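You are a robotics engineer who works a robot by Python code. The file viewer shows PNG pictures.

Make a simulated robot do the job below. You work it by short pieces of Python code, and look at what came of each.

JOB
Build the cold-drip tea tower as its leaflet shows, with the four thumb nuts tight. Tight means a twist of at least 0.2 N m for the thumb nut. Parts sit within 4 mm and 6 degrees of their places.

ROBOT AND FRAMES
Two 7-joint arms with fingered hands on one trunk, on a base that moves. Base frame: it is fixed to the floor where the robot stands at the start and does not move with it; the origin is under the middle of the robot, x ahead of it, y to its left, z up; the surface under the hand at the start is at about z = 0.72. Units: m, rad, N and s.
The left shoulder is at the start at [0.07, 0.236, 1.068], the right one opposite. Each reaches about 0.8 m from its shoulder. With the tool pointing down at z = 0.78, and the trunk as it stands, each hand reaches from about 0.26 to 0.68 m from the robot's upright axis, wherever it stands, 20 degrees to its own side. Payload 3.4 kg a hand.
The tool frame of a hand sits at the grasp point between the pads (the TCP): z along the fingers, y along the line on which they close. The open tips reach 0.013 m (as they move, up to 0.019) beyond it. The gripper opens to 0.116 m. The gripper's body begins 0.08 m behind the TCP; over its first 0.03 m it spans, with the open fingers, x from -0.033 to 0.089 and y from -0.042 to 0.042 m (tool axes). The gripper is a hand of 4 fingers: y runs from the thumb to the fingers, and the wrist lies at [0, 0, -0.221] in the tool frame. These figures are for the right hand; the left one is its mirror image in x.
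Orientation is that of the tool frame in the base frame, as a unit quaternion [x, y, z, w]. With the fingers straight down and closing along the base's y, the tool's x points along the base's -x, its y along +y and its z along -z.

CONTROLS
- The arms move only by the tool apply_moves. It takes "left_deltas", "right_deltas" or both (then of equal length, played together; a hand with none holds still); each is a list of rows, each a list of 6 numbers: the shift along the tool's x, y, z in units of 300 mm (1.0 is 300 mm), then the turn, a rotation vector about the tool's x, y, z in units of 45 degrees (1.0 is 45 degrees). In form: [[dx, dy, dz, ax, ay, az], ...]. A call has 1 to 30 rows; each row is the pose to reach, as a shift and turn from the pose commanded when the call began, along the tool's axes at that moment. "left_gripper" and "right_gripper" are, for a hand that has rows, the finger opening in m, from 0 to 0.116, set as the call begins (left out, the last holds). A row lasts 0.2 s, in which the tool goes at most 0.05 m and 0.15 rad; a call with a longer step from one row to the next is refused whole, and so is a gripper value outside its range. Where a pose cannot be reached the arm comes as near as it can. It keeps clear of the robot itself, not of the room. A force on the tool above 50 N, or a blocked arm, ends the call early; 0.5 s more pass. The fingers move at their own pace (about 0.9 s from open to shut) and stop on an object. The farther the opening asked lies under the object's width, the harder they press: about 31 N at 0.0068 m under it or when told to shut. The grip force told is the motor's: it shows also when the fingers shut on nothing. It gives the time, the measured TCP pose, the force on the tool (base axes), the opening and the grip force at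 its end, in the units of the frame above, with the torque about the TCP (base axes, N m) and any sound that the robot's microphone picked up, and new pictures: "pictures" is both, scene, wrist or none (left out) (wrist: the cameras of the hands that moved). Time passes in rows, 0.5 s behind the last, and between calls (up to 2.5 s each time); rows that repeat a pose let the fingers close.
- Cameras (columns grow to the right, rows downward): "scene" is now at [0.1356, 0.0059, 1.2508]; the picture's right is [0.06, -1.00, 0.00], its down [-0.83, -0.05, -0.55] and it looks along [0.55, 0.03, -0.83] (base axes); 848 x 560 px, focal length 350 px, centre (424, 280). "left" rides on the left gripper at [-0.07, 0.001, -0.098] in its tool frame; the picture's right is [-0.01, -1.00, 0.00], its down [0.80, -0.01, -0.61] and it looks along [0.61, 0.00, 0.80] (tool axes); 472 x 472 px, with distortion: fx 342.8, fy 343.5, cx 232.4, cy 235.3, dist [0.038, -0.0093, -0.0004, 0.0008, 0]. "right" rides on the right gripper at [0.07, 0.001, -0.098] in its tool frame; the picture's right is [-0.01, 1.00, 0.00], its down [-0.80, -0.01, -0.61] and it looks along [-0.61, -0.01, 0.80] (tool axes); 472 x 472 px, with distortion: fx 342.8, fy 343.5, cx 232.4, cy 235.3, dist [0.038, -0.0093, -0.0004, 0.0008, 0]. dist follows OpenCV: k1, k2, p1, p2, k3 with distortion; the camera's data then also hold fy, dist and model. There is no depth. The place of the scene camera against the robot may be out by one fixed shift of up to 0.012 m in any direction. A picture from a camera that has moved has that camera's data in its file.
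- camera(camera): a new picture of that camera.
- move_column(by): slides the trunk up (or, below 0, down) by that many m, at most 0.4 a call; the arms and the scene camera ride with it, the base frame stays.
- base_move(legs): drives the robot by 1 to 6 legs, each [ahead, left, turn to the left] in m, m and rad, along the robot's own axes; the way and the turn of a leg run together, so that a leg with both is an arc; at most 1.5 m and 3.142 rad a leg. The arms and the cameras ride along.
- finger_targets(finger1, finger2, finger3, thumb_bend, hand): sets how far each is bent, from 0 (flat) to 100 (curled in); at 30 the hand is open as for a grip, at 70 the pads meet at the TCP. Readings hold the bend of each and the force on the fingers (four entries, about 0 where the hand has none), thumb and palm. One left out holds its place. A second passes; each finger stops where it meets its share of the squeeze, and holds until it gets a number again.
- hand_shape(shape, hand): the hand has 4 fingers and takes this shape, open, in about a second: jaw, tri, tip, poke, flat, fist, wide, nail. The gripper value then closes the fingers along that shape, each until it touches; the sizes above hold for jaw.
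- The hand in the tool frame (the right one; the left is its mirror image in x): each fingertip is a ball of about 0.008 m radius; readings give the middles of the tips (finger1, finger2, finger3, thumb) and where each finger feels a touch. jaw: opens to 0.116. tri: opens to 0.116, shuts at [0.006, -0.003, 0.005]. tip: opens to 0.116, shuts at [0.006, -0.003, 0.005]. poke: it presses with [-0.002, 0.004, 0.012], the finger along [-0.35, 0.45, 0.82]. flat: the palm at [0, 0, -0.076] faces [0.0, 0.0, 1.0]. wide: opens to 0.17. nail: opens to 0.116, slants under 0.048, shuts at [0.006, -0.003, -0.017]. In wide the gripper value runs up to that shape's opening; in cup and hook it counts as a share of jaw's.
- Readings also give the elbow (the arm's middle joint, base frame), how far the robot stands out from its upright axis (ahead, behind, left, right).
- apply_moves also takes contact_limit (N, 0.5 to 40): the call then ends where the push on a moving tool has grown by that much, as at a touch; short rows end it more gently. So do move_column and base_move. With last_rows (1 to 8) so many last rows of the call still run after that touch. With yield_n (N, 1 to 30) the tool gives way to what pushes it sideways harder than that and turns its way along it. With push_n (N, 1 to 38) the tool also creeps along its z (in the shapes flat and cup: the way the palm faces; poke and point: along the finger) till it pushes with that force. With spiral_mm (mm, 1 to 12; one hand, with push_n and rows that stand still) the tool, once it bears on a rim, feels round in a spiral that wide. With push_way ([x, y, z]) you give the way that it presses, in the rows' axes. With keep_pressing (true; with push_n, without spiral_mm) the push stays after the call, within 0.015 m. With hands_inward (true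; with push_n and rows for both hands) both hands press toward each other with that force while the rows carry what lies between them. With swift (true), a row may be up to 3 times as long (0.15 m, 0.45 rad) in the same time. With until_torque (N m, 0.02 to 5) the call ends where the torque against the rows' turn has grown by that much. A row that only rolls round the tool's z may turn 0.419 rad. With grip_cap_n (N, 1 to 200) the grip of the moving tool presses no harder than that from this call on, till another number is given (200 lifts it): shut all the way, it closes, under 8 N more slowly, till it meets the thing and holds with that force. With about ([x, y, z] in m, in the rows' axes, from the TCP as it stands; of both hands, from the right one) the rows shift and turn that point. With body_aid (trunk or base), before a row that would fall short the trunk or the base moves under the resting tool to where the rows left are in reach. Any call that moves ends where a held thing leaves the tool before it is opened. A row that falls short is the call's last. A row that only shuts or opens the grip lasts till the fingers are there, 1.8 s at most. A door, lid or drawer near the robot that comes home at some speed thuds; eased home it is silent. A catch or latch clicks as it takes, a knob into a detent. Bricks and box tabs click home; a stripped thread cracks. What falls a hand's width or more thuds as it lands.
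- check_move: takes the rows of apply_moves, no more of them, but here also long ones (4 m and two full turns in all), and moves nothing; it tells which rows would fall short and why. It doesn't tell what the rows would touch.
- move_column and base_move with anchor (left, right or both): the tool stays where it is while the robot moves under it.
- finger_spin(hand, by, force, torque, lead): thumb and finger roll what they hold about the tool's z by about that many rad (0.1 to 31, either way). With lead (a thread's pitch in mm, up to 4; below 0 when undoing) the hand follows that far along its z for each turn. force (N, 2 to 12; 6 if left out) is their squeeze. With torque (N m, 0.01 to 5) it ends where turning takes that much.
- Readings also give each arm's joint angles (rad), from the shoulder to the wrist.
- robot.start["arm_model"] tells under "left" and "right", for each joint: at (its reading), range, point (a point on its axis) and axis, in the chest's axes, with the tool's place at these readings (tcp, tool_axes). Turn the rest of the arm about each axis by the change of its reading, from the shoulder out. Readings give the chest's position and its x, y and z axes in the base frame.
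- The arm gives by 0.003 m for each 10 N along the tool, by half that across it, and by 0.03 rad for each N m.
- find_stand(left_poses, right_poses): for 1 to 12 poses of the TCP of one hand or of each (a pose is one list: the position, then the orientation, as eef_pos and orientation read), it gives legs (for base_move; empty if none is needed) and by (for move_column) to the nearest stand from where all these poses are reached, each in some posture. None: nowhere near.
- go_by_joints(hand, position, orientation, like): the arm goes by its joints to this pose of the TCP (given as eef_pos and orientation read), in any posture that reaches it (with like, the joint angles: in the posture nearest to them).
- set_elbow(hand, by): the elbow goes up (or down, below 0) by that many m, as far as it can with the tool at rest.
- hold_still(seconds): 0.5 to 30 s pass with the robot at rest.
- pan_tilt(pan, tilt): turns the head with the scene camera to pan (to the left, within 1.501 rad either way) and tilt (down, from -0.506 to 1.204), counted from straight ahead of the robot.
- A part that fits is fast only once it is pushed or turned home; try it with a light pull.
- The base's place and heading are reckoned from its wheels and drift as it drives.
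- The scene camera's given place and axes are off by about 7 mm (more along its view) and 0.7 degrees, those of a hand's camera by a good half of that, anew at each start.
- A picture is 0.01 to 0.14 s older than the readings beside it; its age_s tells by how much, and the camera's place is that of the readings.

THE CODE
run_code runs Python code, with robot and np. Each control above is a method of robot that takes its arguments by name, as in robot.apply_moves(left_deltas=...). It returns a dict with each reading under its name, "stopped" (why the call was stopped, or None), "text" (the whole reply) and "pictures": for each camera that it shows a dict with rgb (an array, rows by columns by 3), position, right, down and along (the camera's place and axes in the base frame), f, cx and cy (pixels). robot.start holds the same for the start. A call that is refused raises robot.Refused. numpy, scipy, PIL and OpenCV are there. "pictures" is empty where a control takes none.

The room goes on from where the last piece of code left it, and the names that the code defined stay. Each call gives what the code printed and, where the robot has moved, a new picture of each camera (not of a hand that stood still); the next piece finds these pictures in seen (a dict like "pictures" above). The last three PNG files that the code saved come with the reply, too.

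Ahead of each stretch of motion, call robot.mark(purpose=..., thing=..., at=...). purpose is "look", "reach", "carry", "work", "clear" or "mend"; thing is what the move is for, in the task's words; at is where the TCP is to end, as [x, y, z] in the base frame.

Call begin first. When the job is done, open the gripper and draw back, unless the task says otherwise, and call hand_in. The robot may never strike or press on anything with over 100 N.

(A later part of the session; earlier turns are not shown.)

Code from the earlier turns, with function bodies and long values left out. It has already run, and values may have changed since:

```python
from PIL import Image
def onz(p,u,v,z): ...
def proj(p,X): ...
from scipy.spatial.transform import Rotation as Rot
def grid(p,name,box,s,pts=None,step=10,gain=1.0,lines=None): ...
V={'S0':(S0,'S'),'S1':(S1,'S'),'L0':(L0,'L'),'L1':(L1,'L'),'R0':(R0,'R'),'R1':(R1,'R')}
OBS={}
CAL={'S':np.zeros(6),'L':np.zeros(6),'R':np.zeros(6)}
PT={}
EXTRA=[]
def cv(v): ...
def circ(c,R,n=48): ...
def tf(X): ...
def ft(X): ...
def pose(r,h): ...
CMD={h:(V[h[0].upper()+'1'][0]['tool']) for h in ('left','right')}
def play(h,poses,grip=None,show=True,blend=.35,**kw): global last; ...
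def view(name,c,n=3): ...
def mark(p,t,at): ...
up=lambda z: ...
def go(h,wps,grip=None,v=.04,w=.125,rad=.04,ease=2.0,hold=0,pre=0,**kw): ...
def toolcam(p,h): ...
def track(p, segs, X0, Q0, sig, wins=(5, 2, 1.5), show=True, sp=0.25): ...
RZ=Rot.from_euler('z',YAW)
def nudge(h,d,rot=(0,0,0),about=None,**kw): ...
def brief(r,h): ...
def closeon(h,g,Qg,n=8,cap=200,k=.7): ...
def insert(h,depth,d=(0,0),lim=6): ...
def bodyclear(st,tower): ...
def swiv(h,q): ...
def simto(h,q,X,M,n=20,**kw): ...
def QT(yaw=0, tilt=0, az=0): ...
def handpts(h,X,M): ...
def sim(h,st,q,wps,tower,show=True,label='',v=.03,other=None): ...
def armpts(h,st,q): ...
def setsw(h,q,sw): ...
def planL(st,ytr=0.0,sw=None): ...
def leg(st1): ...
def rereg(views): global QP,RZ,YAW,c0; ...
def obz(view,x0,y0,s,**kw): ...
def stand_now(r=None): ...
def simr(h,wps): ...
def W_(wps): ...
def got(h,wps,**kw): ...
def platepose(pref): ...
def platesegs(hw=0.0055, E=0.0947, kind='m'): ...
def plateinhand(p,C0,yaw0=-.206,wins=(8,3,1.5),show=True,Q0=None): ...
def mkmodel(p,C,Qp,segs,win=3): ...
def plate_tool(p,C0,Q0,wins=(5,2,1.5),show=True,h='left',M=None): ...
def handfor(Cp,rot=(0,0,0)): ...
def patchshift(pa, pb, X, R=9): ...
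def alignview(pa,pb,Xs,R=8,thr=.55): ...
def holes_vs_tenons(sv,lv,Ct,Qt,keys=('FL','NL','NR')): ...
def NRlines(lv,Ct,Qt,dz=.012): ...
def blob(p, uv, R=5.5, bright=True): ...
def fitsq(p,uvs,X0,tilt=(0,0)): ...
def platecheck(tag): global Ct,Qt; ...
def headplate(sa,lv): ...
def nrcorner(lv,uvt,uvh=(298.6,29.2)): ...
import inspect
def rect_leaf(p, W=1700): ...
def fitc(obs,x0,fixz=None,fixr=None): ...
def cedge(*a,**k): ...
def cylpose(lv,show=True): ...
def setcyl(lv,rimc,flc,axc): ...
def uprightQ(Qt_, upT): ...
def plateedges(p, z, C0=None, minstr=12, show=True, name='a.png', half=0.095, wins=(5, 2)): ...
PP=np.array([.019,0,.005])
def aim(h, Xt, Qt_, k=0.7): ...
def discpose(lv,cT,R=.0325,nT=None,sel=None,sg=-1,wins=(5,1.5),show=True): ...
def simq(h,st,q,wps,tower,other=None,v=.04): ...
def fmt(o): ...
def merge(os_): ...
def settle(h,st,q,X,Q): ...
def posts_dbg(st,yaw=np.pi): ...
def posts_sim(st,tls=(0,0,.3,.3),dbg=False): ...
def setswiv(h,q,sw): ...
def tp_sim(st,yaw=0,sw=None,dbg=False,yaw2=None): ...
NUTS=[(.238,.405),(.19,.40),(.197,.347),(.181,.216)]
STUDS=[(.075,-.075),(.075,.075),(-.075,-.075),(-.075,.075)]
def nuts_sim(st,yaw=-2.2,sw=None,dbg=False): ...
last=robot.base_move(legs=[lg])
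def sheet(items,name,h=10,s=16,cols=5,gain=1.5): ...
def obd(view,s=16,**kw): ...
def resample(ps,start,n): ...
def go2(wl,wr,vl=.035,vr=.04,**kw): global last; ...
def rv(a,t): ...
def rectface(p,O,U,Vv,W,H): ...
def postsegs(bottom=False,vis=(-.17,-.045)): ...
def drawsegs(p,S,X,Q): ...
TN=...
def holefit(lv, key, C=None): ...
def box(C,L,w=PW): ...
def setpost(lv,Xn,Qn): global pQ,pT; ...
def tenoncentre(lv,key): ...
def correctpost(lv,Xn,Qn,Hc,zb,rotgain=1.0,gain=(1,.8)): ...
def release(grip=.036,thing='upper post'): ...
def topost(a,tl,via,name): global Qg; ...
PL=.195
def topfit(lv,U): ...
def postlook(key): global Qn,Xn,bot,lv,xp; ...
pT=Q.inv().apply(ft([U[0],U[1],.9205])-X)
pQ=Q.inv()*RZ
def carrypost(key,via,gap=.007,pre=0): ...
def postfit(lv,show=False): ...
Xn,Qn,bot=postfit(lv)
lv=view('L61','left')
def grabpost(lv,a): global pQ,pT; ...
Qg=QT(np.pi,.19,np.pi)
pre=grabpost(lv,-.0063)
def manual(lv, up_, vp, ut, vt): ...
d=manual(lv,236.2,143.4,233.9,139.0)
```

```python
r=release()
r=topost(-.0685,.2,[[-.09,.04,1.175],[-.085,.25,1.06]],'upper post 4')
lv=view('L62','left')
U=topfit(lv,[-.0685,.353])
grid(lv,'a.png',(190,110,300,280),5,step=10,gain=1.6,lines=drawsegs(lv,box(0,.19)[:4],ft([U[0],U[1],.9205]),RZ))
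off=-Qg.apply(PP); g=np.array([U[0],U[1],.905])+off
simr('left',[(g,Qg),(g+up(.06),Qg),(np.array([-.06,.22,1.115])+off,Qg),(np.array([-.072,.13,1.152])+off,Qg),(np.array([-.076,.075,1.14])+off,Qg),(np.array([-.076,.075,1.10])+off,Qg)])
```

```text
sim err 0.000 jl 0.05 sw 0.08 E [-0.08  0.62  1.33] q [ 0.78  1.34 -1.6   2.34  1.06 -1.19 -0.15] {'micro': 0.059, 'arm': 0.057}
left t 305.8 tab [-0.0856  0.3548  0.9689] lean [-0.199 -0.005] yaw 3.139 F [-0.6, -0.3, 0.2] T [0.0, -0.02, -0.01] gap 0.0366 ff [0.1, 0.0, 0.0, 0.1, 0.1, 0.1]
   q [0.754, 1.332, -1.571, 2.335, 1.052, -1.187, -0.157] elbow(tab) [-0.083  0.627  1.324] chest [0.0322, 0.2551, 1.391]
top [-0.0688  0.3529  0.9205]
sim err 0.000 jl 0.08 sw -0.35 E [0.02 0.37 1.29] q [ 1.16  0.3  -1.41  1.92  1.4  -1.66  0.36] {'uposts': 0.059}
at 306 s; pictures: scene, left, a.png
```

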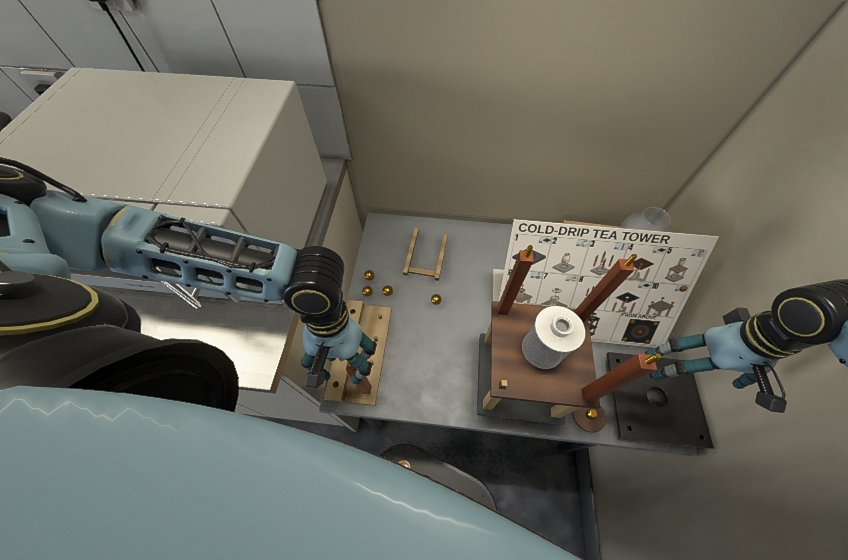

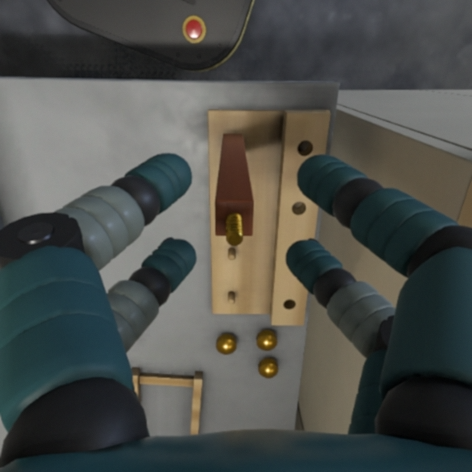

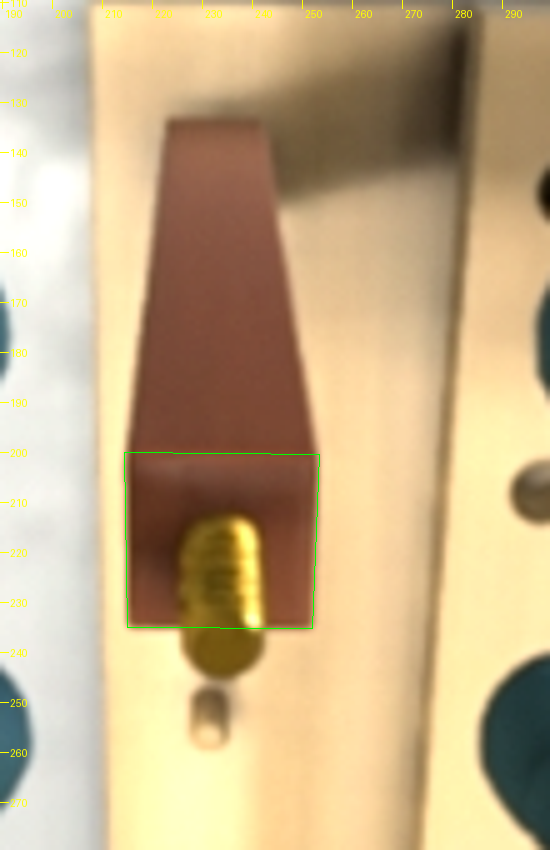

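```python
TN['NL']=np.array([-.0765,.0745,.9415])
pre=grabpost(lv,-.0688)
r=carrypost('NL',[[-.06,.215,1.105],[-.072,.13,1.152]],pre=pre)
postlook('NL')
```

```text
top [-0.0688  0.3529  0.9205]
top [-0.07    0.3531  0.9205]
off [ 0.0024 -0.0004 -0.0005]
left t 310.3 tab [-0.087   0.3526  0.9148] lean [-0.195 -0.004] yaw -3.136 F [-0.1, 0.2, 0.3] T [0.0, -0.04, 0.02] gap 0.0035 ff [0.0, 2.0, 2.1, 0.1, 0.0, 0.0]
   q [0.716, 1.213, -1.658, 2.171, 0.96, -1.086, -0.134] elbow(tab) [-0.078  0.609  1.295] chest [0.0325, 0.2549, 1.391]
   | left_touch: [-, [0.0186, 0.0085, 0.0053], [0.0184, -0.0105, 0.0053], -]
Traceback (most recent call last):
  File "code162", line 3, in <module>
    pre=grabpost(lv,-.0688)
  File "code158", line 9, in grabpost
    f=min(r['left_finger forces'][1:3]); assert f>8
                                                ^^^
AssertionError
at 310 s; pictures: scene, left
```

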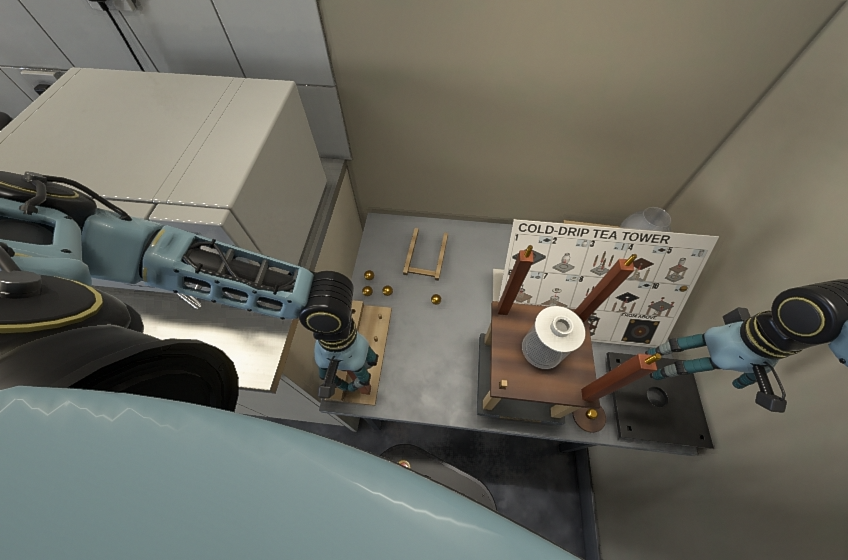

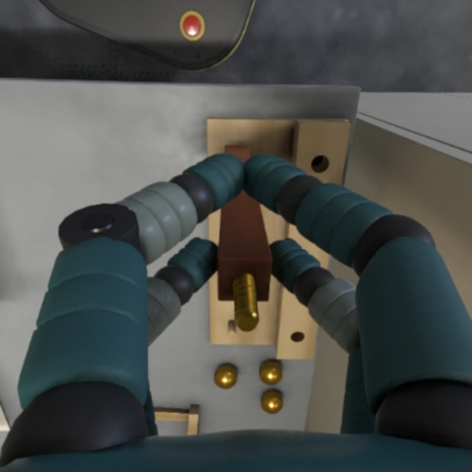

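```python
r=play('left',[CMD['left']]*3,blend=0)
if min(r['left_finger forces'][1:3])>15:
    lv=view('LT','left'); X,Q=lv['tool']; U=topfit(lv,[-.069,.353]); pT=Q.inv().apply(ft([U[0],U[1],.9205])-X); pQ=Q.inv()*RZ
    r=carrypost('NL',[[-.06,.215,1.105],[-.072,.13,1.152]])
    postlook('NL')
```

```text
left t 311.1 tab [-0.087   0.3527  0.9145] lean [-0.195 -0.004] yaw -3.136 F [0.1, 1.2, -0.3] T [0.02, 0.0, 0.01] gap 0.0053 ff [0.1, 27.1, 27.0, 0.1, 0.1, 0.1]
   q [0.716, 1.213, -1.658, 2.169, 0.96, -1.086, -0.134] elbow(tab) [-0.075  0.607  1.298] chest [0.0325, 0.2549, 1.3909]
   | left_touch: [-, [0.0192, 0.0083, 0.0041], [0.0191, -0.0112, 0.005], -]
top [-0.0679  0.3534  0.9205]
sim err 0.000 jl 0.09 sw -0.33 E [0.03 0.39 1.31] q [ 1.23  0.37 -1.33  2.05  1.52 -1.73  0.41] {}
left t 315.3 tab [-0.0951  0.0728  1.1384] lean [-0.195 -0.002] yaw -3.138 F [-0.6, -0.1, -0.3] T [0.02, 0.01, 0.01] gap 0.0053 ff [0.0, 26.8, 26.9, 0.0, 0.0, 0.0]
   q [1.211, 0.276, -1.372, 1.943, 1.459, -1.705, 0.407] elbow(tab) [0.026 0.36  1.298] chest [0.0343, 0.2549, 1.3892]
   | left_touch: [-, [0.0183, 0.01, 0.0043], [0.0183, -0.0105, 0.0035], -]
post top [-0.0765  0.0736  1.1436] bottom [-0.0781  0.0741  0.9486] lean [ 0.0084 -0.0024]
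hole [-0.0772  0.073   0.9235] width 0.0137
plate [-0.0004 -0.001  -0.0041  0.0001] good per side [1, 1, 8, 5] of 25
by plate [-0.0751  0.0743]
at 315 s; pictures: scene, left, a.png
```

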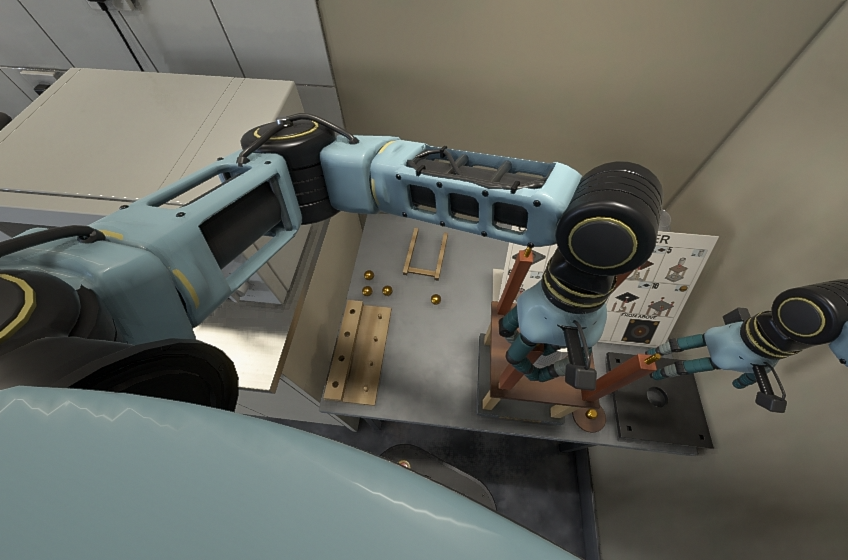

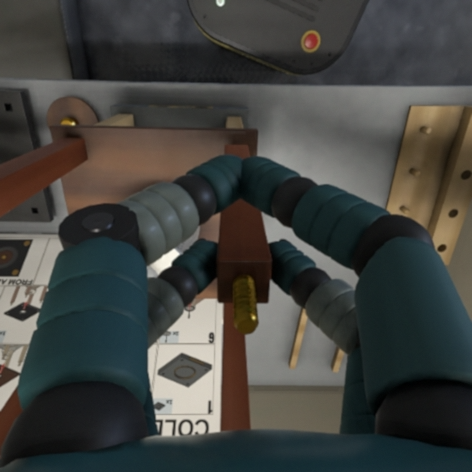

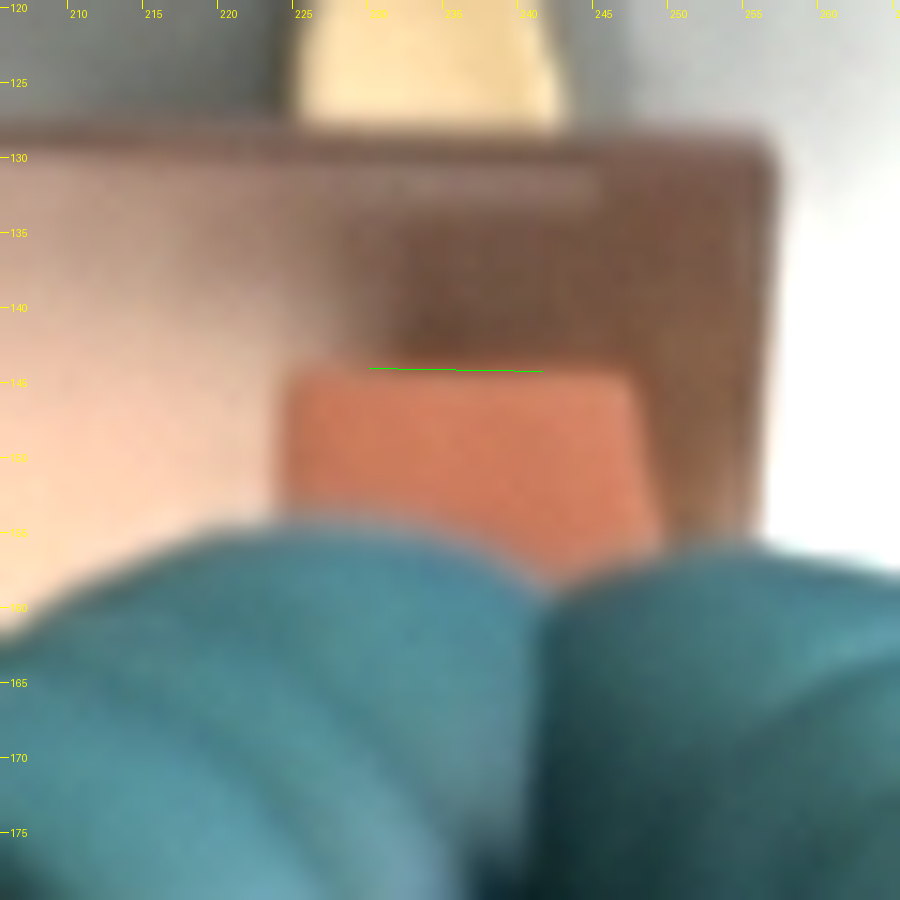

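```python
print(tf(onz(lv,236,128.0,.9115))+[.02,0,0], tf(onz(lv,236,130.1,.9235))+[.02,0,0], tf(onz(lv,256.8,145,.9235))-[0,.02,0], tf(onz(lv,236.1,144.2,.9486))+[.0094,0,0])
```

```text
[-0.0755  0.0747  0.9115] [-0.0755  0.0744  0.9235] [-0.0823  0.0743  0.9235] [-0.0784  0.0743  0.9486]
at 315 s; pictures: none, as the robot has not moved
```

```python
setpost(lv,Xn,Qn)
X,Q=CMD['left']; s=RZ.apply([.0022,0,0])
r=go('left',[(X+s+up(-.001),Q),(X+s+up(-.004),Q),(X+s+up(-.030),Q)],v=.0035,ease=0,rad=.0005,contact_limit=6,blend=0)
postlook('NL')
```

```text
left t 317.7 tab [-0.0937  0.0706  1.1133] lean [-0.192  0.001] yaw -3.136 F [0.2, 0.5, 0.5] T [0.03, 0.0, 0.03] gap 0.0056 ff [0.0, 29.2, 29.5, 0.1, 0.0, 0.0]
   q [1.185, 0.283, -1.424, 1.92, 1.412, -1.655, 0.379] elbow(tab) [0.024 0.364 1.296] chest [0.0341, 0.2518, 1.3923]
   | left_touch: [-, [0.0186, 0.01, 0.0041], [0.0192, -0.0104, 0.0041], -]
   | stopped in row 9 (left hand): the force on the tool changed by as much as was asked; the commanded pose now lies on the row's line, as far along as the tool got
post top [-0.0737  0.0716  1.1189] bottom [-0.0751  0.0745  0.9239] lean [ 0.0069 -0.0147]
hole [-0.0792  0.0732  0.9235] width 0.0134
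plate [ 0.0002 -0.001  -0.0025  0.    ] good per side [4, 1, 8, 5] of 30
by plate [-0.0746  0.0742]
at 318 s; pictures: scene, left, a.png
```

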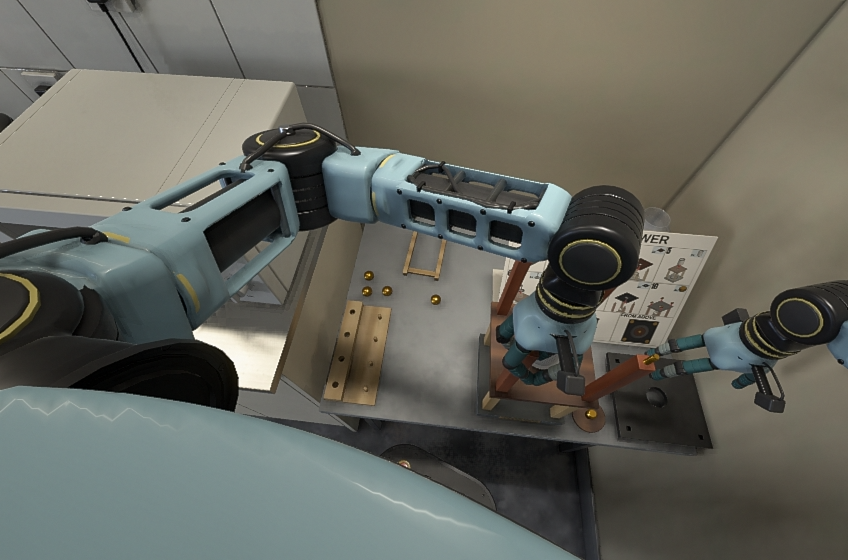

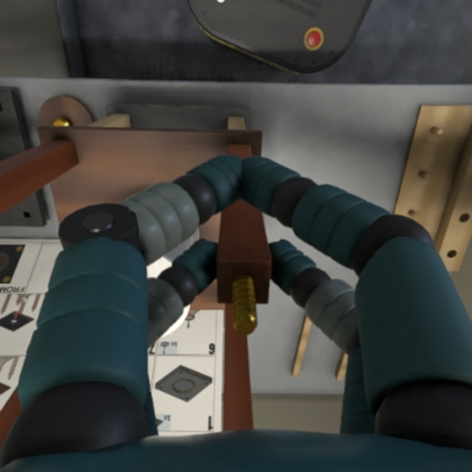

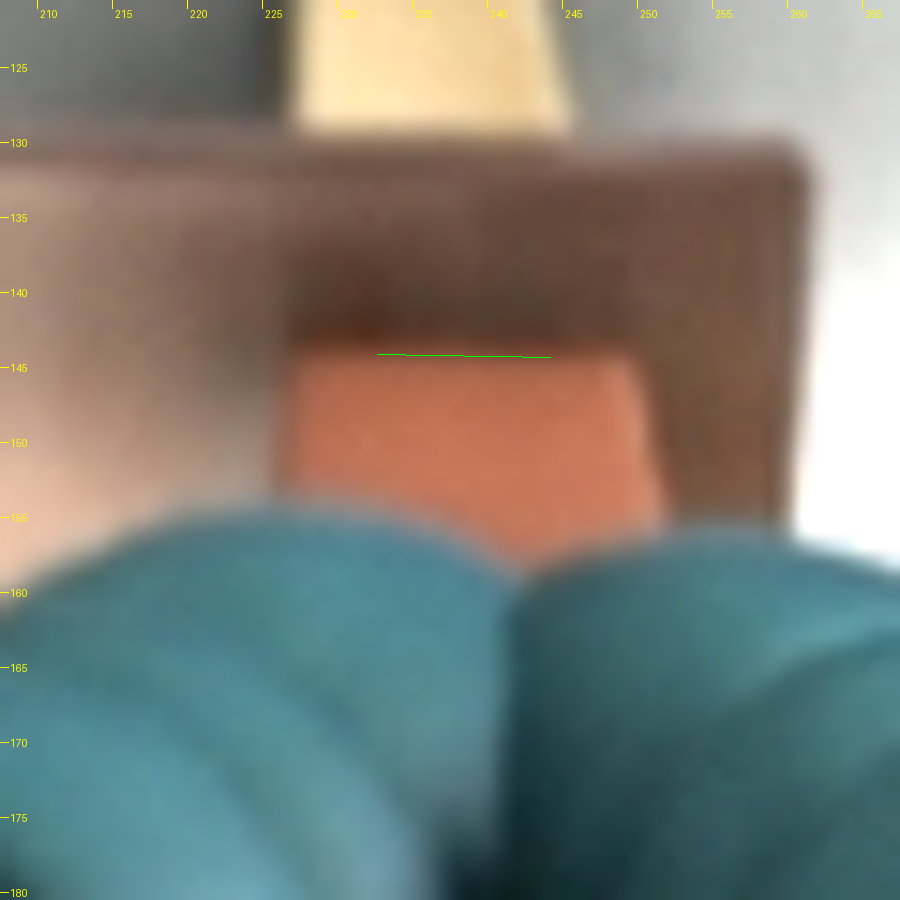

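```python
def nuts_sim(st,yaw=-2.2,sw=None,dbg=False):
    Qq=QT(yaw); q=settle('left',st,np.array([.9,.9,-1.3,1.7,1.3,-1.3,.3]),[.1,.28,1.0],Qq); outs=[]
    if sw is not None: q=setswiv('left',q,sw)
    for n_,s_ in zip(NUTS,STUDS):
        g=np.array([*n_,.736]); t=np.array([*s_,1.143])
        for nm,w in(('pick',[([.18,.25,1.0],Qq),(g+up(.06),Qq),(g,Qq)]),('put',[(g+up(.05),Qq),([.16,.2,1.17],Qq),(t+up(.035),Qq),(t,Qq),(t+up(.035),Qq),([.12,.17,1.17],Qq)])):
            q,o=simq('left',st,q,w,{'h':1.131,'u':False},v=.07); outs.append(o)
            if dbg: print(nm,fmt(o),q.round(2),'sw %.2f'%swiv('left',q))
    return merge(outs),q
for st_ in [(-.36,.10,-.15),(-.35,.08,-.15),(-.35,.05,-.1),(-.34,.02,0),(-.33,.05,-.1),(-.33,0,0),(-.30,.03,0),(-.28,.03,0),(-.34,.1,-.25)]:
    for cz in(1.23,1.27):
        print(st_,cz,fmt(nuts_sim((*st_,cz))[0]),{k:round(float(v),3) for k,v in bodyclear((*st_,cz),{'h':1.15,'u':False}).items() if v<.04})
```

```text
(-0.36, 0.1, -0.15) 1.23 err 0.001 jl 0.04 counter 0.039 micro 0.001 tower 0.040 {}
(-0.36, 0.1, -0.15) 1.27 err 0.095 jl 0.01 counter 0.039 micro -0.016 tower 0.040 {}
(-0.35, 0.08, -0.15) 1.23 err 0.000 jl 0.03 counter 0.039 micro 0.006 tower 0.040 {}
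(-0.35, 0.08, -0.15) 1.27 err 0.780 jl 0.12 counter -0.052 micro -0.088 tower 0.042 {}
(-0.35, 0.05, -0.1) 1.23 err 0.005 jl 0.02 counter 0.039 micro 0.027 tower 0.040 {}
(-0.35, 0.05, -0.1) 1.27 err 0.014 jl 0.01 counter 0.039 micro 0.037 tower 0.040 {}
(-0.34, 0.02, 0) 1.23 err 0.011 jl 0.02 counter 0.039 tower 0.040 {}
(-0.34, 0.02, 0) 1.27 err 0.025 jl 0.01 counter 0.039 tower 0.040 {}
(-0.33, 0.05, -0.1) 1.23 err 0.000 jl 0.02 counter 0.039 micro 0.016 tower 0.040 {}
(-0.33, 0.05, -0.1) 1.27 err 0.464 jl 0.00 counter 0.039 micro 0.026 leaflet 0.002 tower -0.037 {}
(-0.33, 0, 0) 1.23 err 0.117 jl 0.03 counter -0.004 micro 0.023 tower 0.040 {}
(-0.33, 0, 0) 1.27 err 0.025 jl 0.02 counter 0.039 tower 0.040 {}
(-0.3, 0.03, 0) 1.23 err 0.000 jl 0.01 counter 0.039 micro 0.022 tower 0.040 chest 0.033 {}
(-0.3, 0.03, 0) 1.27 err 0.022 jl 0.01 counter 0.039 micro 0.029 tower 0.040 chest 0.033 {}
(-0.28, 0.03, 0) 1.23 err 0.000 jl 0.02 counter 0.039 micro 0.012 tower 0.040 chest 0.013 {}
(-0.28, 0.03, 0) 1.27 err 0.001 jl 0.01 counter 0.039 micro 0.017 tower 0.040 chest 0.013 {}
(-0.34, 0.1, -0.25) 1.23 err 0.000 jl 0.01 counter 0.039 micro -0.018 tower 0.040 {}
(-0.34, 0.1, -0.25) 1.27 err 0.000 jl 0.01 counter 0.039 micro -0.015 tower 0.040 {}
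at 318 s; pictures: none, as the robot has not moved
```

```python
for st_ in[(-.35,.06,-.12,1.24),(-.35,.06,-.25,1.24),(-.34,.03,-.15,1.24)]:
    print(st_); nuts_sim(st_,dbg=True)
```

```text
(-0.35, 0.06, -0.12, 1.24)
pick err 0.000 jl 0.32 counter 0.039 micro 0.027 [ 0.95  0.53 -1.26  0.44  1.36 -1.09 -0.64] sw -0.10
put err 0.003 jl 0.08 micro 0.024 [ 1.71  0.74 -1.28  1.75  1.76 -1.93  0.55] sw -0.15
pick err 0.000 jl 0.18 counter 0.044 micro 0.022 [ 0.97  0.84 -1.57  0.99  1.47 -0.99 -0.33] sw 0.20
put err 0.000 jl 0.08 micro 0.022 [ 1.71  0.74 -1.28  1.75  1.75 -1.93  0.55] sw -0.15
pick err 0.000 jl 0.18 micro 0.026 [ 0.99  0.75 -1.57  1.02  1.4  -1.02 -0.2 ] sw 0.14
put err 0.000 jl 0.07 micro 0.026 [ 1.7   0.73 -1.26  1.75  1.75 -1.94  0.56] sw -0.16
pick err 0.000 jl 0.17 micro 0.031 [ 1.    0.56 -1.59  1.12  1.25 -1.08  0.14] sw -0.00
put err 0.000 jl 0.05 micro 0.034 tower 0.040 [ 1.67  0.72 -1.23  1.75  1.73 -1.96  0.56] sw -0.19
(-0.35, 0.06, -0.25, 1.24)
pick err 0.000 jl 0.35 counter 0.039 micro 0.015 [ 0.82  0.85 -1.23  0.78  1.4  -1.06 -0.49] sw 0.05
put err 0.000 jl 0.06 micro 0.013 [ 1.7   0.95 -1.25  1.89  1.79 -1.95  0.61] sw -0.17
pick err 0.000 jl 0.17 counter 0.044 micro 0.012 [ 0.94  1.06 -1.62  1.15  1.52 -0.9  -0.27] sw 0.35
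put err 0.000 jl 0.05 micro 0.012 [ 1.69  0.95 -1.24  1.89  1.79 -1.95  0.62] sw -0.17
pick err 0.000 jl 0.17 micro 0.017 [ 0.95  0.98 -1.59  1.19  1.43 -0.95 -0.12] sw 0.26
put err 0.000 jl 0.04 micro 0.017 [ 1.67  0.94 -1.22  1.89  1.78 -1.96  0.62] sw -0.19
pick err 0.000 jl 0.16 micro 0.020 [ 0.97  0.78 -1.59  1.3   1.24 -1.04  0.23] sw 0.08
put err 0.000 jl 0.03 micro 0.022 tower 0.040 [ 1.65  0.94 -1.18  1.89  1.77 -1.98  0.62] sw -0.21
(-0.34, 0.03, -0.15, 1.24)
pick err 0.000 jl 0.34 counter 0.039 micro 0.037 [ 0.89  0.69 -1.23  0.57  1.38 -1.08 -0.63] sw -0.04
put err 0.001 jl 0.07 micro 0.035 [ 1.72  0.9  -1.27  1.86  1.79 -1.93  0.54] sw -0.15
pick err 0.000 jl 0.18 counter 0.044 micro 0.031 [ 0.96  0.95 -1.59  1.04  1.52 -0.94 -0.37] sw 0.29
put err 0.000 jl 0.07 micro 0.031 [ 1.71  0.9  -1.27  1.86  1.79 -1.94  0.54] sw -0.16
pick err 0.000 jl 0.18 micro 0.036 [ 0.98  0.88 -1.59  1.09  1.44 -0.97 -0.22] sw 0.22
put err 0.000 jl 0.06 micro 0.036 [ 1.69  0.89 -1.25  1.86  1.78 -1.95  0.54] sw -0.17
pick err 0.000 jl 0.17 micro 0.040 [ 0.99  0.71 -1.61  1.25  1.25 -1.05  0.15] sw 0.06
put err 0.000 jl 0.04 micro 0.042 tower 0.040 [ 1.67  0.88 -1.21  1.86  1.77 -1.97  0.55] sw -0.19
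at 318 s; pictures: none, as the robot has not moved
```

```python
r=release()
TOWER={'h':1.143,'u':False}
TPc=np.array([-.0159,-.3065,.7487]); CtR=np.array([.0217,-.0665,0.0]); Qr=QT(.2-.004); gR=TPc-Qr.apply(CtR); print(gR)
X,Q=CMD['left']; X=tf(X); Q=RZ.inv()*Q
wl=[(X+up(.068),Q),([-.04,.20,1.18],QT(-2.9,.1,-2.9)),([.06,.35,1.12],QT(-2.6))]
wr=[(gR+up(.13),Qr)]
simr('left',wl); simr('right',wr)
s2=(*stand_now()[:3],1.32); q=sim('right',stand_now(),np.array(last['right_joint angles']),wr,TOWER); q=sim('right',s2,q,[(gR,Qr)],TOWER)
```

```text
[-0.0076 -0.237   0.7487]
sim err 0.000 jl 0.16 sw -0.03 E [-0.08  0.63  1.36] q [ 1.05  1.39 -1.21  2.27  1.4  -1.51  0.19] {}
sim err 0.000 jl 0.81 sw 0.21 E [-0.26 -0.26  1.28] q [ 1.06  0.71 -1.75  1.16  1.39 -0.96 -1.56] {'wallR': 0.042}
 err 0.000 jl 0.81 sw 0.21 E [-0.26 -0.26  1.28] q [ 1.06  0.71 -1.75  1.16  1.39 -0.96 -1.56] {'wallR': 0.042}
 err 0.000 jl 0.82 sw 0.22 E [-0.24 -0.22  1.17] q [ 0.94  0.55 -1.74  0.86  1.45 -0.86 -1.7 ] {}
at 320 s; pictures: scene, left
```

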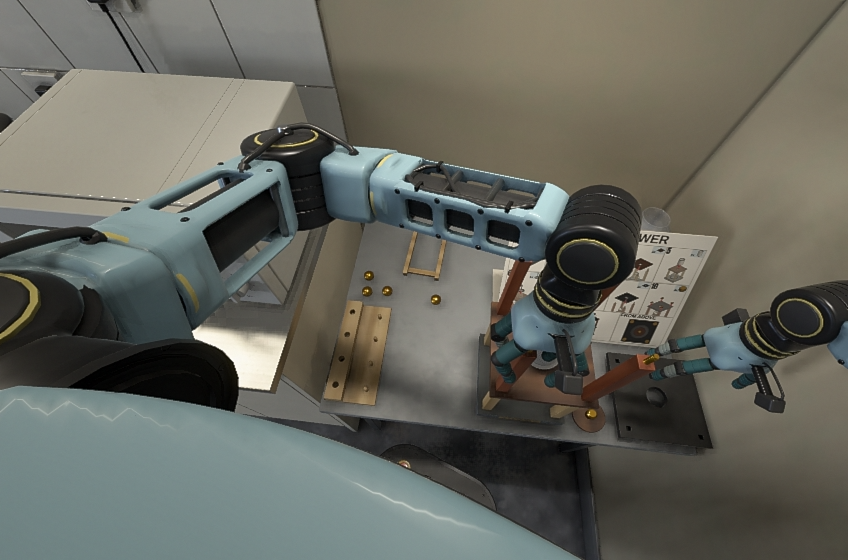

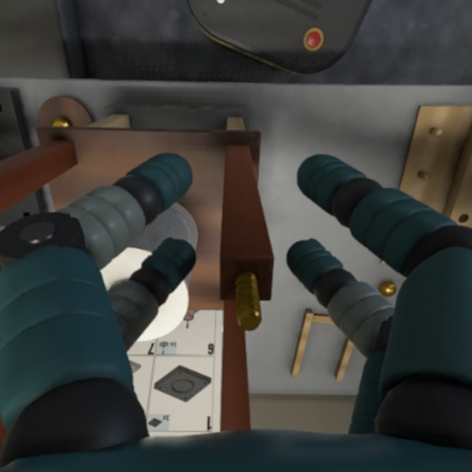

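```python
mark('reach','top plate',ft(gR))
last=robot.finger_targets(finger1=43,finger2=47,finger3=100,thumb_bend=30,hand='right')
r=go2(wl,wr,vl=.03,vr=.012)
last=robot.move_column(by=-.07)
for h in('left','right'): CMD[h]=pose(last,h)
brief(last,'right'); print(last['right_bend'],last['right_fingertips'])
rw=view('R63','right'); sv=view('S63','scene')
grid(rw,'a.png',(0,0,472,472),2,step=20,gain=2.2,pts=np.vstack([proj(rw,circ(ft(TPc),.0228,24)),proj(rw,[PT[k] for k in('tFL','tFR','tNL')])]))
```

```text
left t 326.3 tab [0.0617 0.355  1.1191] lean [-0.005 -0.004] yaw -2.607 F [0.6, -0.8, -0.4] T [0.05, 0.0, -0.03] gap 0.036 ff [0.1, 0.0, 0.1, 0.1, 0.1, 0.0]
   q [1.087, 1.389, -1.25, 2.262, 1.41, -1.501, 0.166] elbow(tab) [-0.074  0.627  1.366] chest [0.0339, 0.2551, 1.3951]
right t 326.3 tab [-0.0084 -0.2353  0.8777] lean [-0.004  0.001] yaw 0.196 F [0.4, -0.2, 0.4] T [-0.01, -0.04, -0.02] gap 0.0982 ff [0.0, 0.0, 0.0, 0.0, 0.1, 0.1]
   q [1.045, 0.709, -1.717, 1.141, 1.379, -0.967, -1.583] elbow(tab) [-0.259 -0.256  1.274] chest [0.0339, 0.2551, 1.3951]
right t 327.9 tab [-0.0081 -0.2357  0.8091] lean [-0.002  0.002] yaw 0.196 F [-0.6, -1.0, -0.4] T [-0.03, 0.01, -0.01] gap 0.0982 ff [0.0, 0.1, 0.1, 0.0, 0.0, 0.0]
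   q [1.065, 0.709, -1.747, 1.147, 1.396, -0.958, -1.58] elbow(tab) [-0.257 -0.253  1.21 ] chest [0.0332, 0.2541, 1.3238]
[43.0, 47.0, 100.0, 30.0] [[0.0194, 0.0478, 0.0051], [-0.0187, 0.0415, 0.0052], [-0.0195, 0.0203, -0.0409], [0.019, -0.0659, 0.0045]]
at 328 s; pictures: scene, right, left, a.png
```

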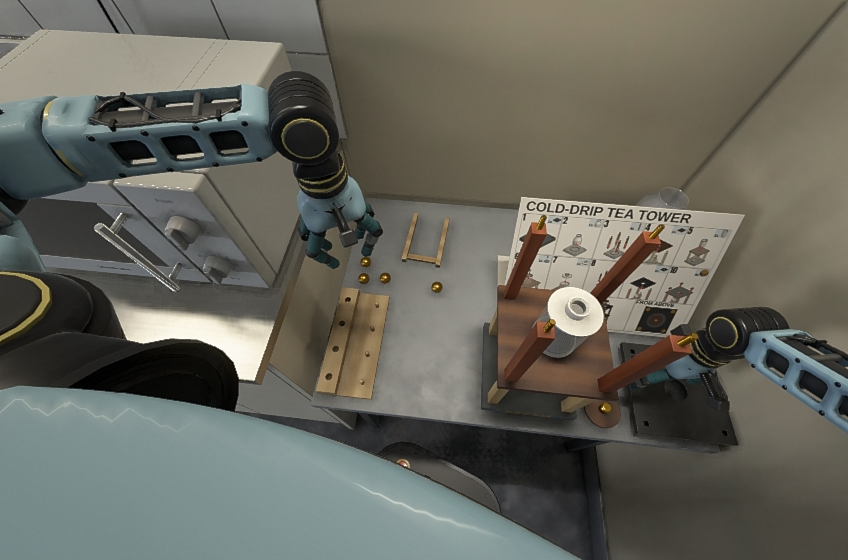

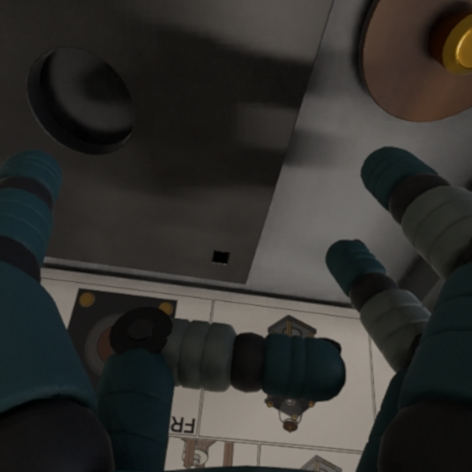

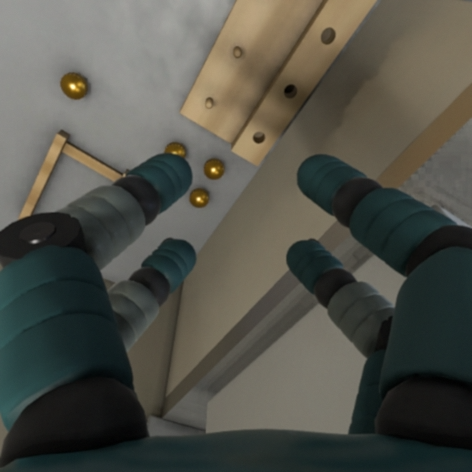

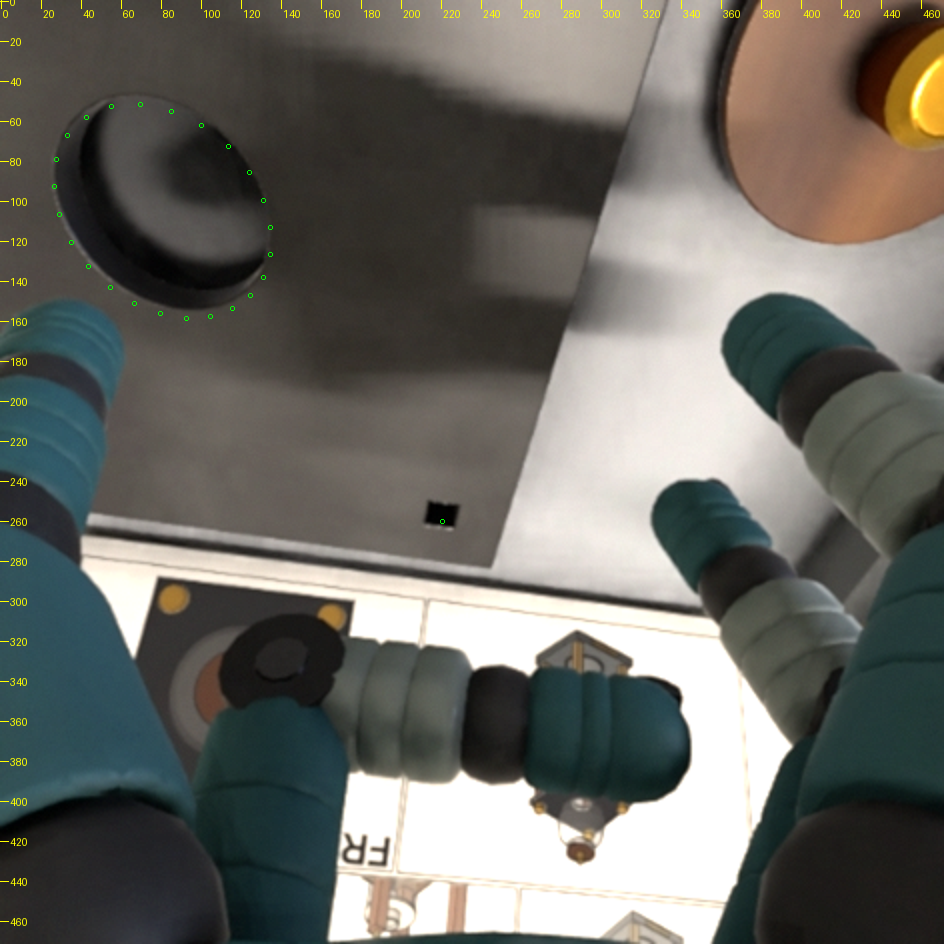

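```python
r52=cv('R52')
print(CAL)
PT['tC']=ft(TPc); 
M=Image.new('RGB',(1600,800))
tc=toolcam(V['R63'][0],'right'); tips=np.array(last['right_fingertips'])
def ball(p,c,R=.008):
    d=np.array(c)-p['position']; d/=np.linalg.norm(d); u=np.cross(d,[0,1,0]); u/=np.linalg.norm(u); v=np.cross(d,u); t=np.linspace(0,2*np.pi,25)
    return proj(p,np.array(c)+R*(np.cos(t)[:,None]*u+np.sin(t)[:,None]*v))
grid(rw,'/tmp/t.png',(0,130,472,330),3.3,step=20,gain=2.5,lines=[ball(tc,t) for t in tips]); M.paste(Image.open('/tmp/t.png'),(0,0))
M.save('a.png')
lv=view('L63','left'); tl_=toolcam(V['L63'][0],'left')
grid(lv,'b.png',(100,130,400,330),4,step=20,gain=2,lines=[ball(tl_,t) for t in last['left_fingertips']])
sheet([(rw,'tFL'),(r52,'tFL'),(r52,'tFR'),(r52,'lk'),(sv,'tFL'),(sv,'tNL'),(sv,'tNR'),(sv,'lk')],'c.png',h=14,s=12,cols=4,gain=2.2)
```

```text
{'S': array([ 0.0009, -0.0015,  0.0054,  0.0102, -0.0011,  0.0028]), 'L': array([-0.0044, -0.0015, -0.0052, -0.0041,  0.0075, -0.0001]), 'R': array([-0.0023, -0.001 ,  0.0017,  0.0002, -0.0014, -0.0008])}
at 328 s; pictures: b.png, t.png, c.png
```

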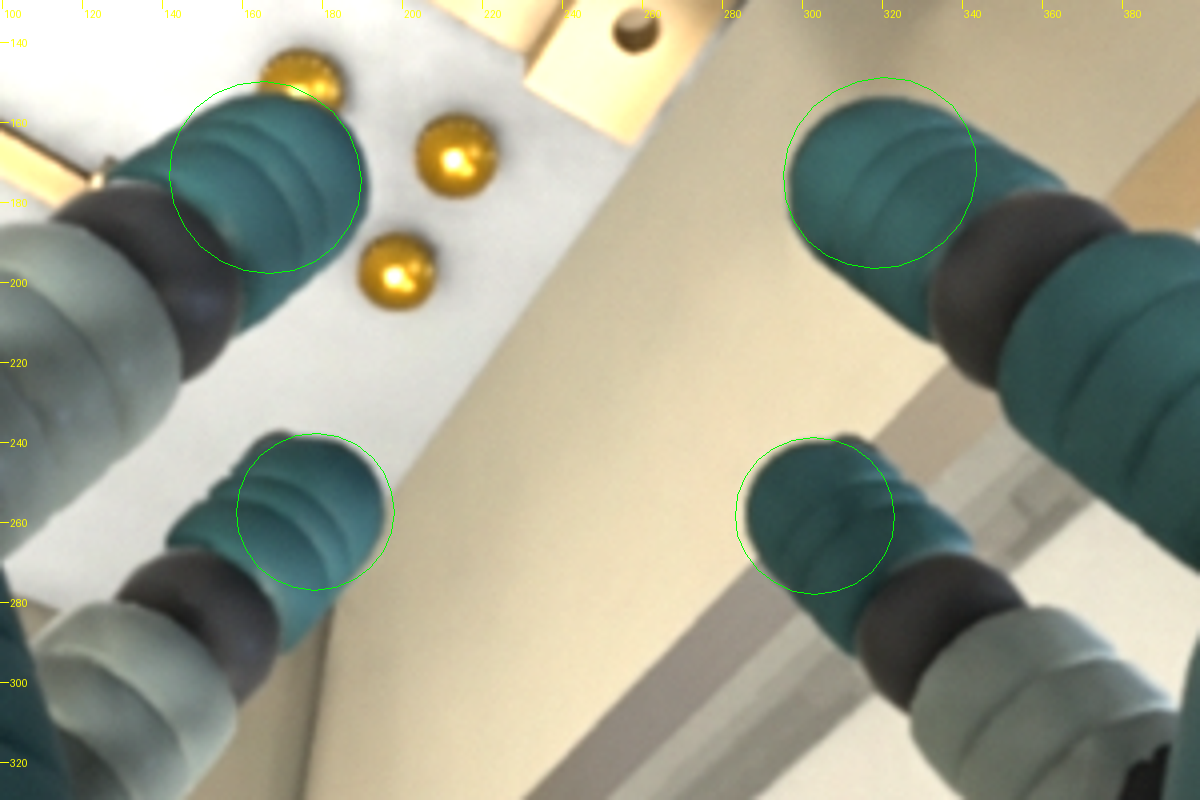

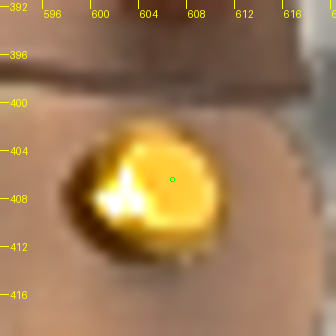

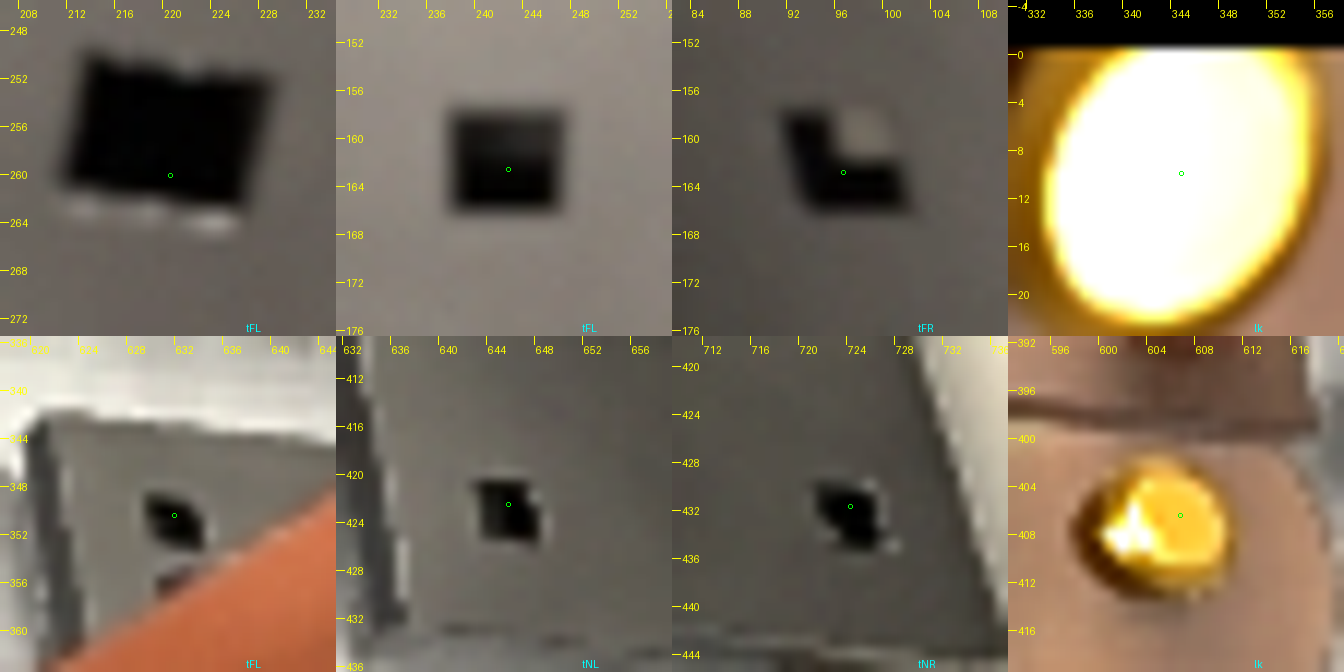

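```python
obd('R63',s=12,tFL=(-3,-42)); obd('R52',s=12,tFL=(-1,-9),tFR=(1,-11)); obd('S63',s=12,tFL=(1,6),tNL=(0,7),tNR=(0,9))
eh=cedge(rw,ft(TPc+[-.0015,0,0]),.0228,2.5,0,n=32); xh=fitc([(rw,eh)],[*ft(TPc),.0228],fixz=.7487)
eh52=cedge(r52,ft(TPc+[-.001,0,0]),.0228,1.5,0,n=32); xh52=fitc([(r52,eh52)],[*ft(TPc),.0228],fixz=.7487)
OBS[('R63','tC')]=proj(rw,xh[:3])[0]; OBS[('R52','tC')]=proj(r52,xh52[:3])[0]
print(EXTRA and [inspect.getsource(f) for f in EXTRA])
grid(rw,'a.png',(0,130,472,330),3.3,step=20,gain=2.5,lines=[ball(tc,t) for t in tips],pts=eh)
```

```text
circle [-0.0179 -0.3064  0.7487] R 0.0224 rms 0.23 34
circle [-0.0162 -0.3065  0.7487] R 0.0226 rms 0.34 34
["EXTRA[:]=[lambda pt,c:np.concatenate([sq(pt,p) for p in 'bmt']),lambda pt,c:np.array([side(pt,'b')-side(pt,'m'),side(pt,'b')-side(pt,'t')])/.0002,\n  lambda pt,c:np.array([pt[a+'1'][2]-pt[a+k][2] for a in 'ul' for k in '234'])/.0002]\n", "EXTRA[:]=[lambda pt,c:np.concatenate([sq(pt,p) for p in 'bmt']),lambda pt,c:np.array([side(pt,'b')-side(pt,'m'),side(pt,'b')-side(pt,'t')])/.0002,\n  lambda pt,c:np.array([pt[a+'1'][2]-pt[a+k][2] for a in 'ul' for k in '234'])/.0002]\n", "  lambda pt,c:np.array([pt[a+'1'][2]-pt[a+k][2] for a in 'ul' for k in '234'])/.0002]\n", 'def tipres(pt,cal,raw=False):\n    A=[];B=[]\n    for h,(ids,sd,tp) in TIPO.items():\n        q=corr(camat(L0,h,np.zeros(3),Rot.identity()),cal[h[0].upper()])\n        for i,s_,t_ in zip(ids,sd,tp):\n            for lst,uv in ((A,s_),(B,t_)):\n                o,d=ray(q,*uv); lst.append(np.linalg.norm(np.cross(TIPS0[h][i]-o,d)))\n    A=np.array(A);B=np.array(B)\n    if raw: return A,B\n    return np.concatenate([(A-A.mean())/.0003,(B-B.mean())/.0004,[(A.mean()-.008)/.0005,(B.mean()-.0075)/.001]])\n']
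at 328 s; pictures: a.png
```

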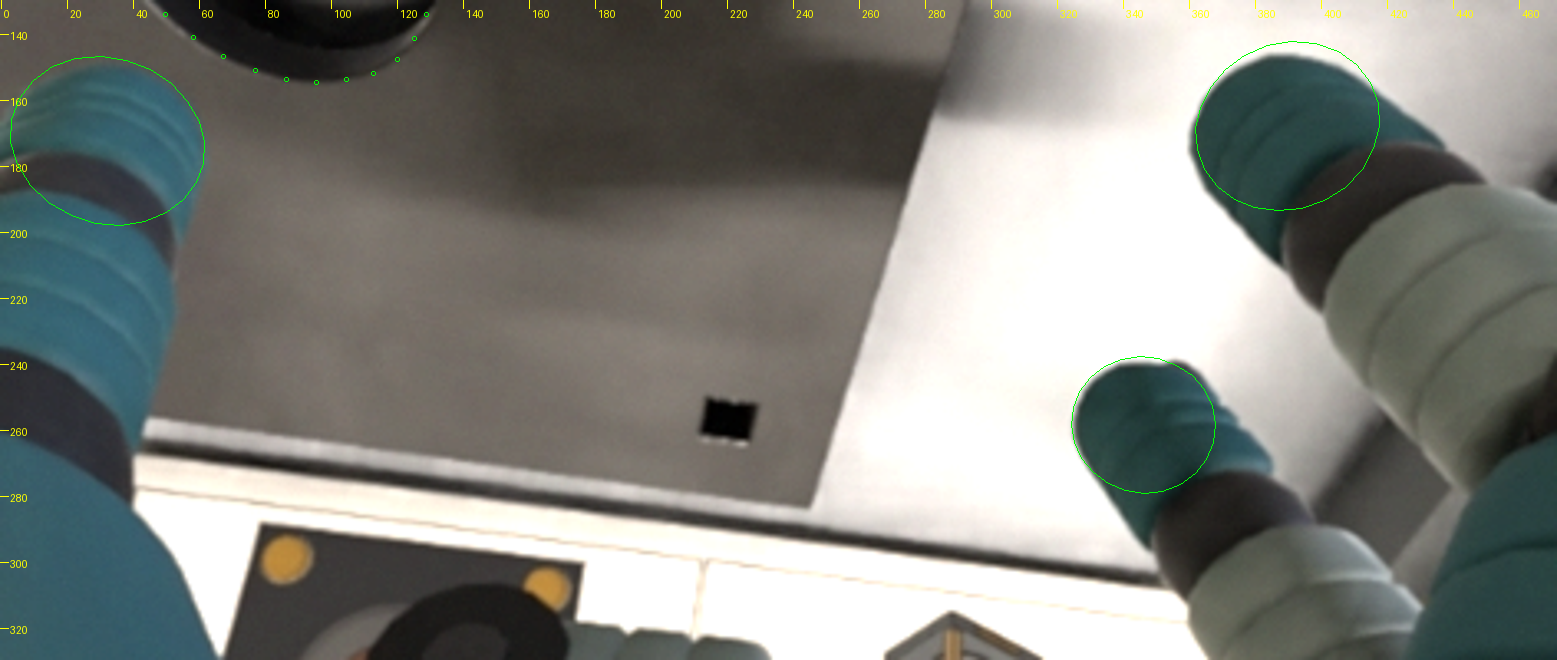

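```python
def tsegs(R=.0226,hw=.0047):
    S=[]
    for s in np.arange(-.03,.085,.02): S.append(([s,.095,0],[s+.012,.095,0]))
    for s in np.arange(.0,.085,.02): S.append(([.095,s,0],[.095,s+.012,0]))
    c=np.array([.075,.075,0]); k=hw*.7
    S+=[(c+[-hw,-k,0],c+[-hw,k,0]),(c+[hw,-k,0],c+[hw,k,0]),(c+[-k,-hw,0],c+[k,-hw,0]),(c+[-k,hw,0],c+[k,hw,0])]
    return S
def csegs(R=.0226,sel=lambda t:True,n=16):
    return [(R*np.array([np.cos(t-.1),np.sin(t-.1),0])*1.003,R*np.array([np.cos(t+.1),np.sin(t+.1),0])*1.003) for t in np.linspace(0,2*np.pi,n,endpoint=False) if sel(t)]
Xp,Qp_,e=track(rw,tsegs()+csegs(),ft([-.0175,-.3064,.748]),RZ*Rot.from_euler('z',-.004),[.004,.004,.004,.002,.002,.01],wins=(3,1.5))
print(tf(Xp),(RZ.inv()*Qp_).as_rotvec())
```

```text
track dx [ 0.0002 -0.0007 -0.001   0.0017  0.0012 -0.0008] 
 res [-0.2  1.1  0.1 -0.1  0.1  0.2 -0.2 -0.2 -0.   0.   0.   1.  -0.  -0.3 -0.2  0.3  0.7  1.4 -1.2  0.7 -0.2 -0.2  0.1 -0.1  0.   0.9  0.4 -0.2 -0.8 -0.3 -0.1] 
 str [27.  8. 48. 36. 39. 46. 30. 33. 30. 28. 36. 35. 46. 33. 28. 18. 14.  9. 18.  6. 10. 13.  3.  7.  8.  9. 12. 16. 24. 28. 21.]
[-0.0173 -0.3071  0.747 ] [ 0.0017  0.0012 -0.0048]
at 328 s; pictures: none, as the robot has not moved
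```

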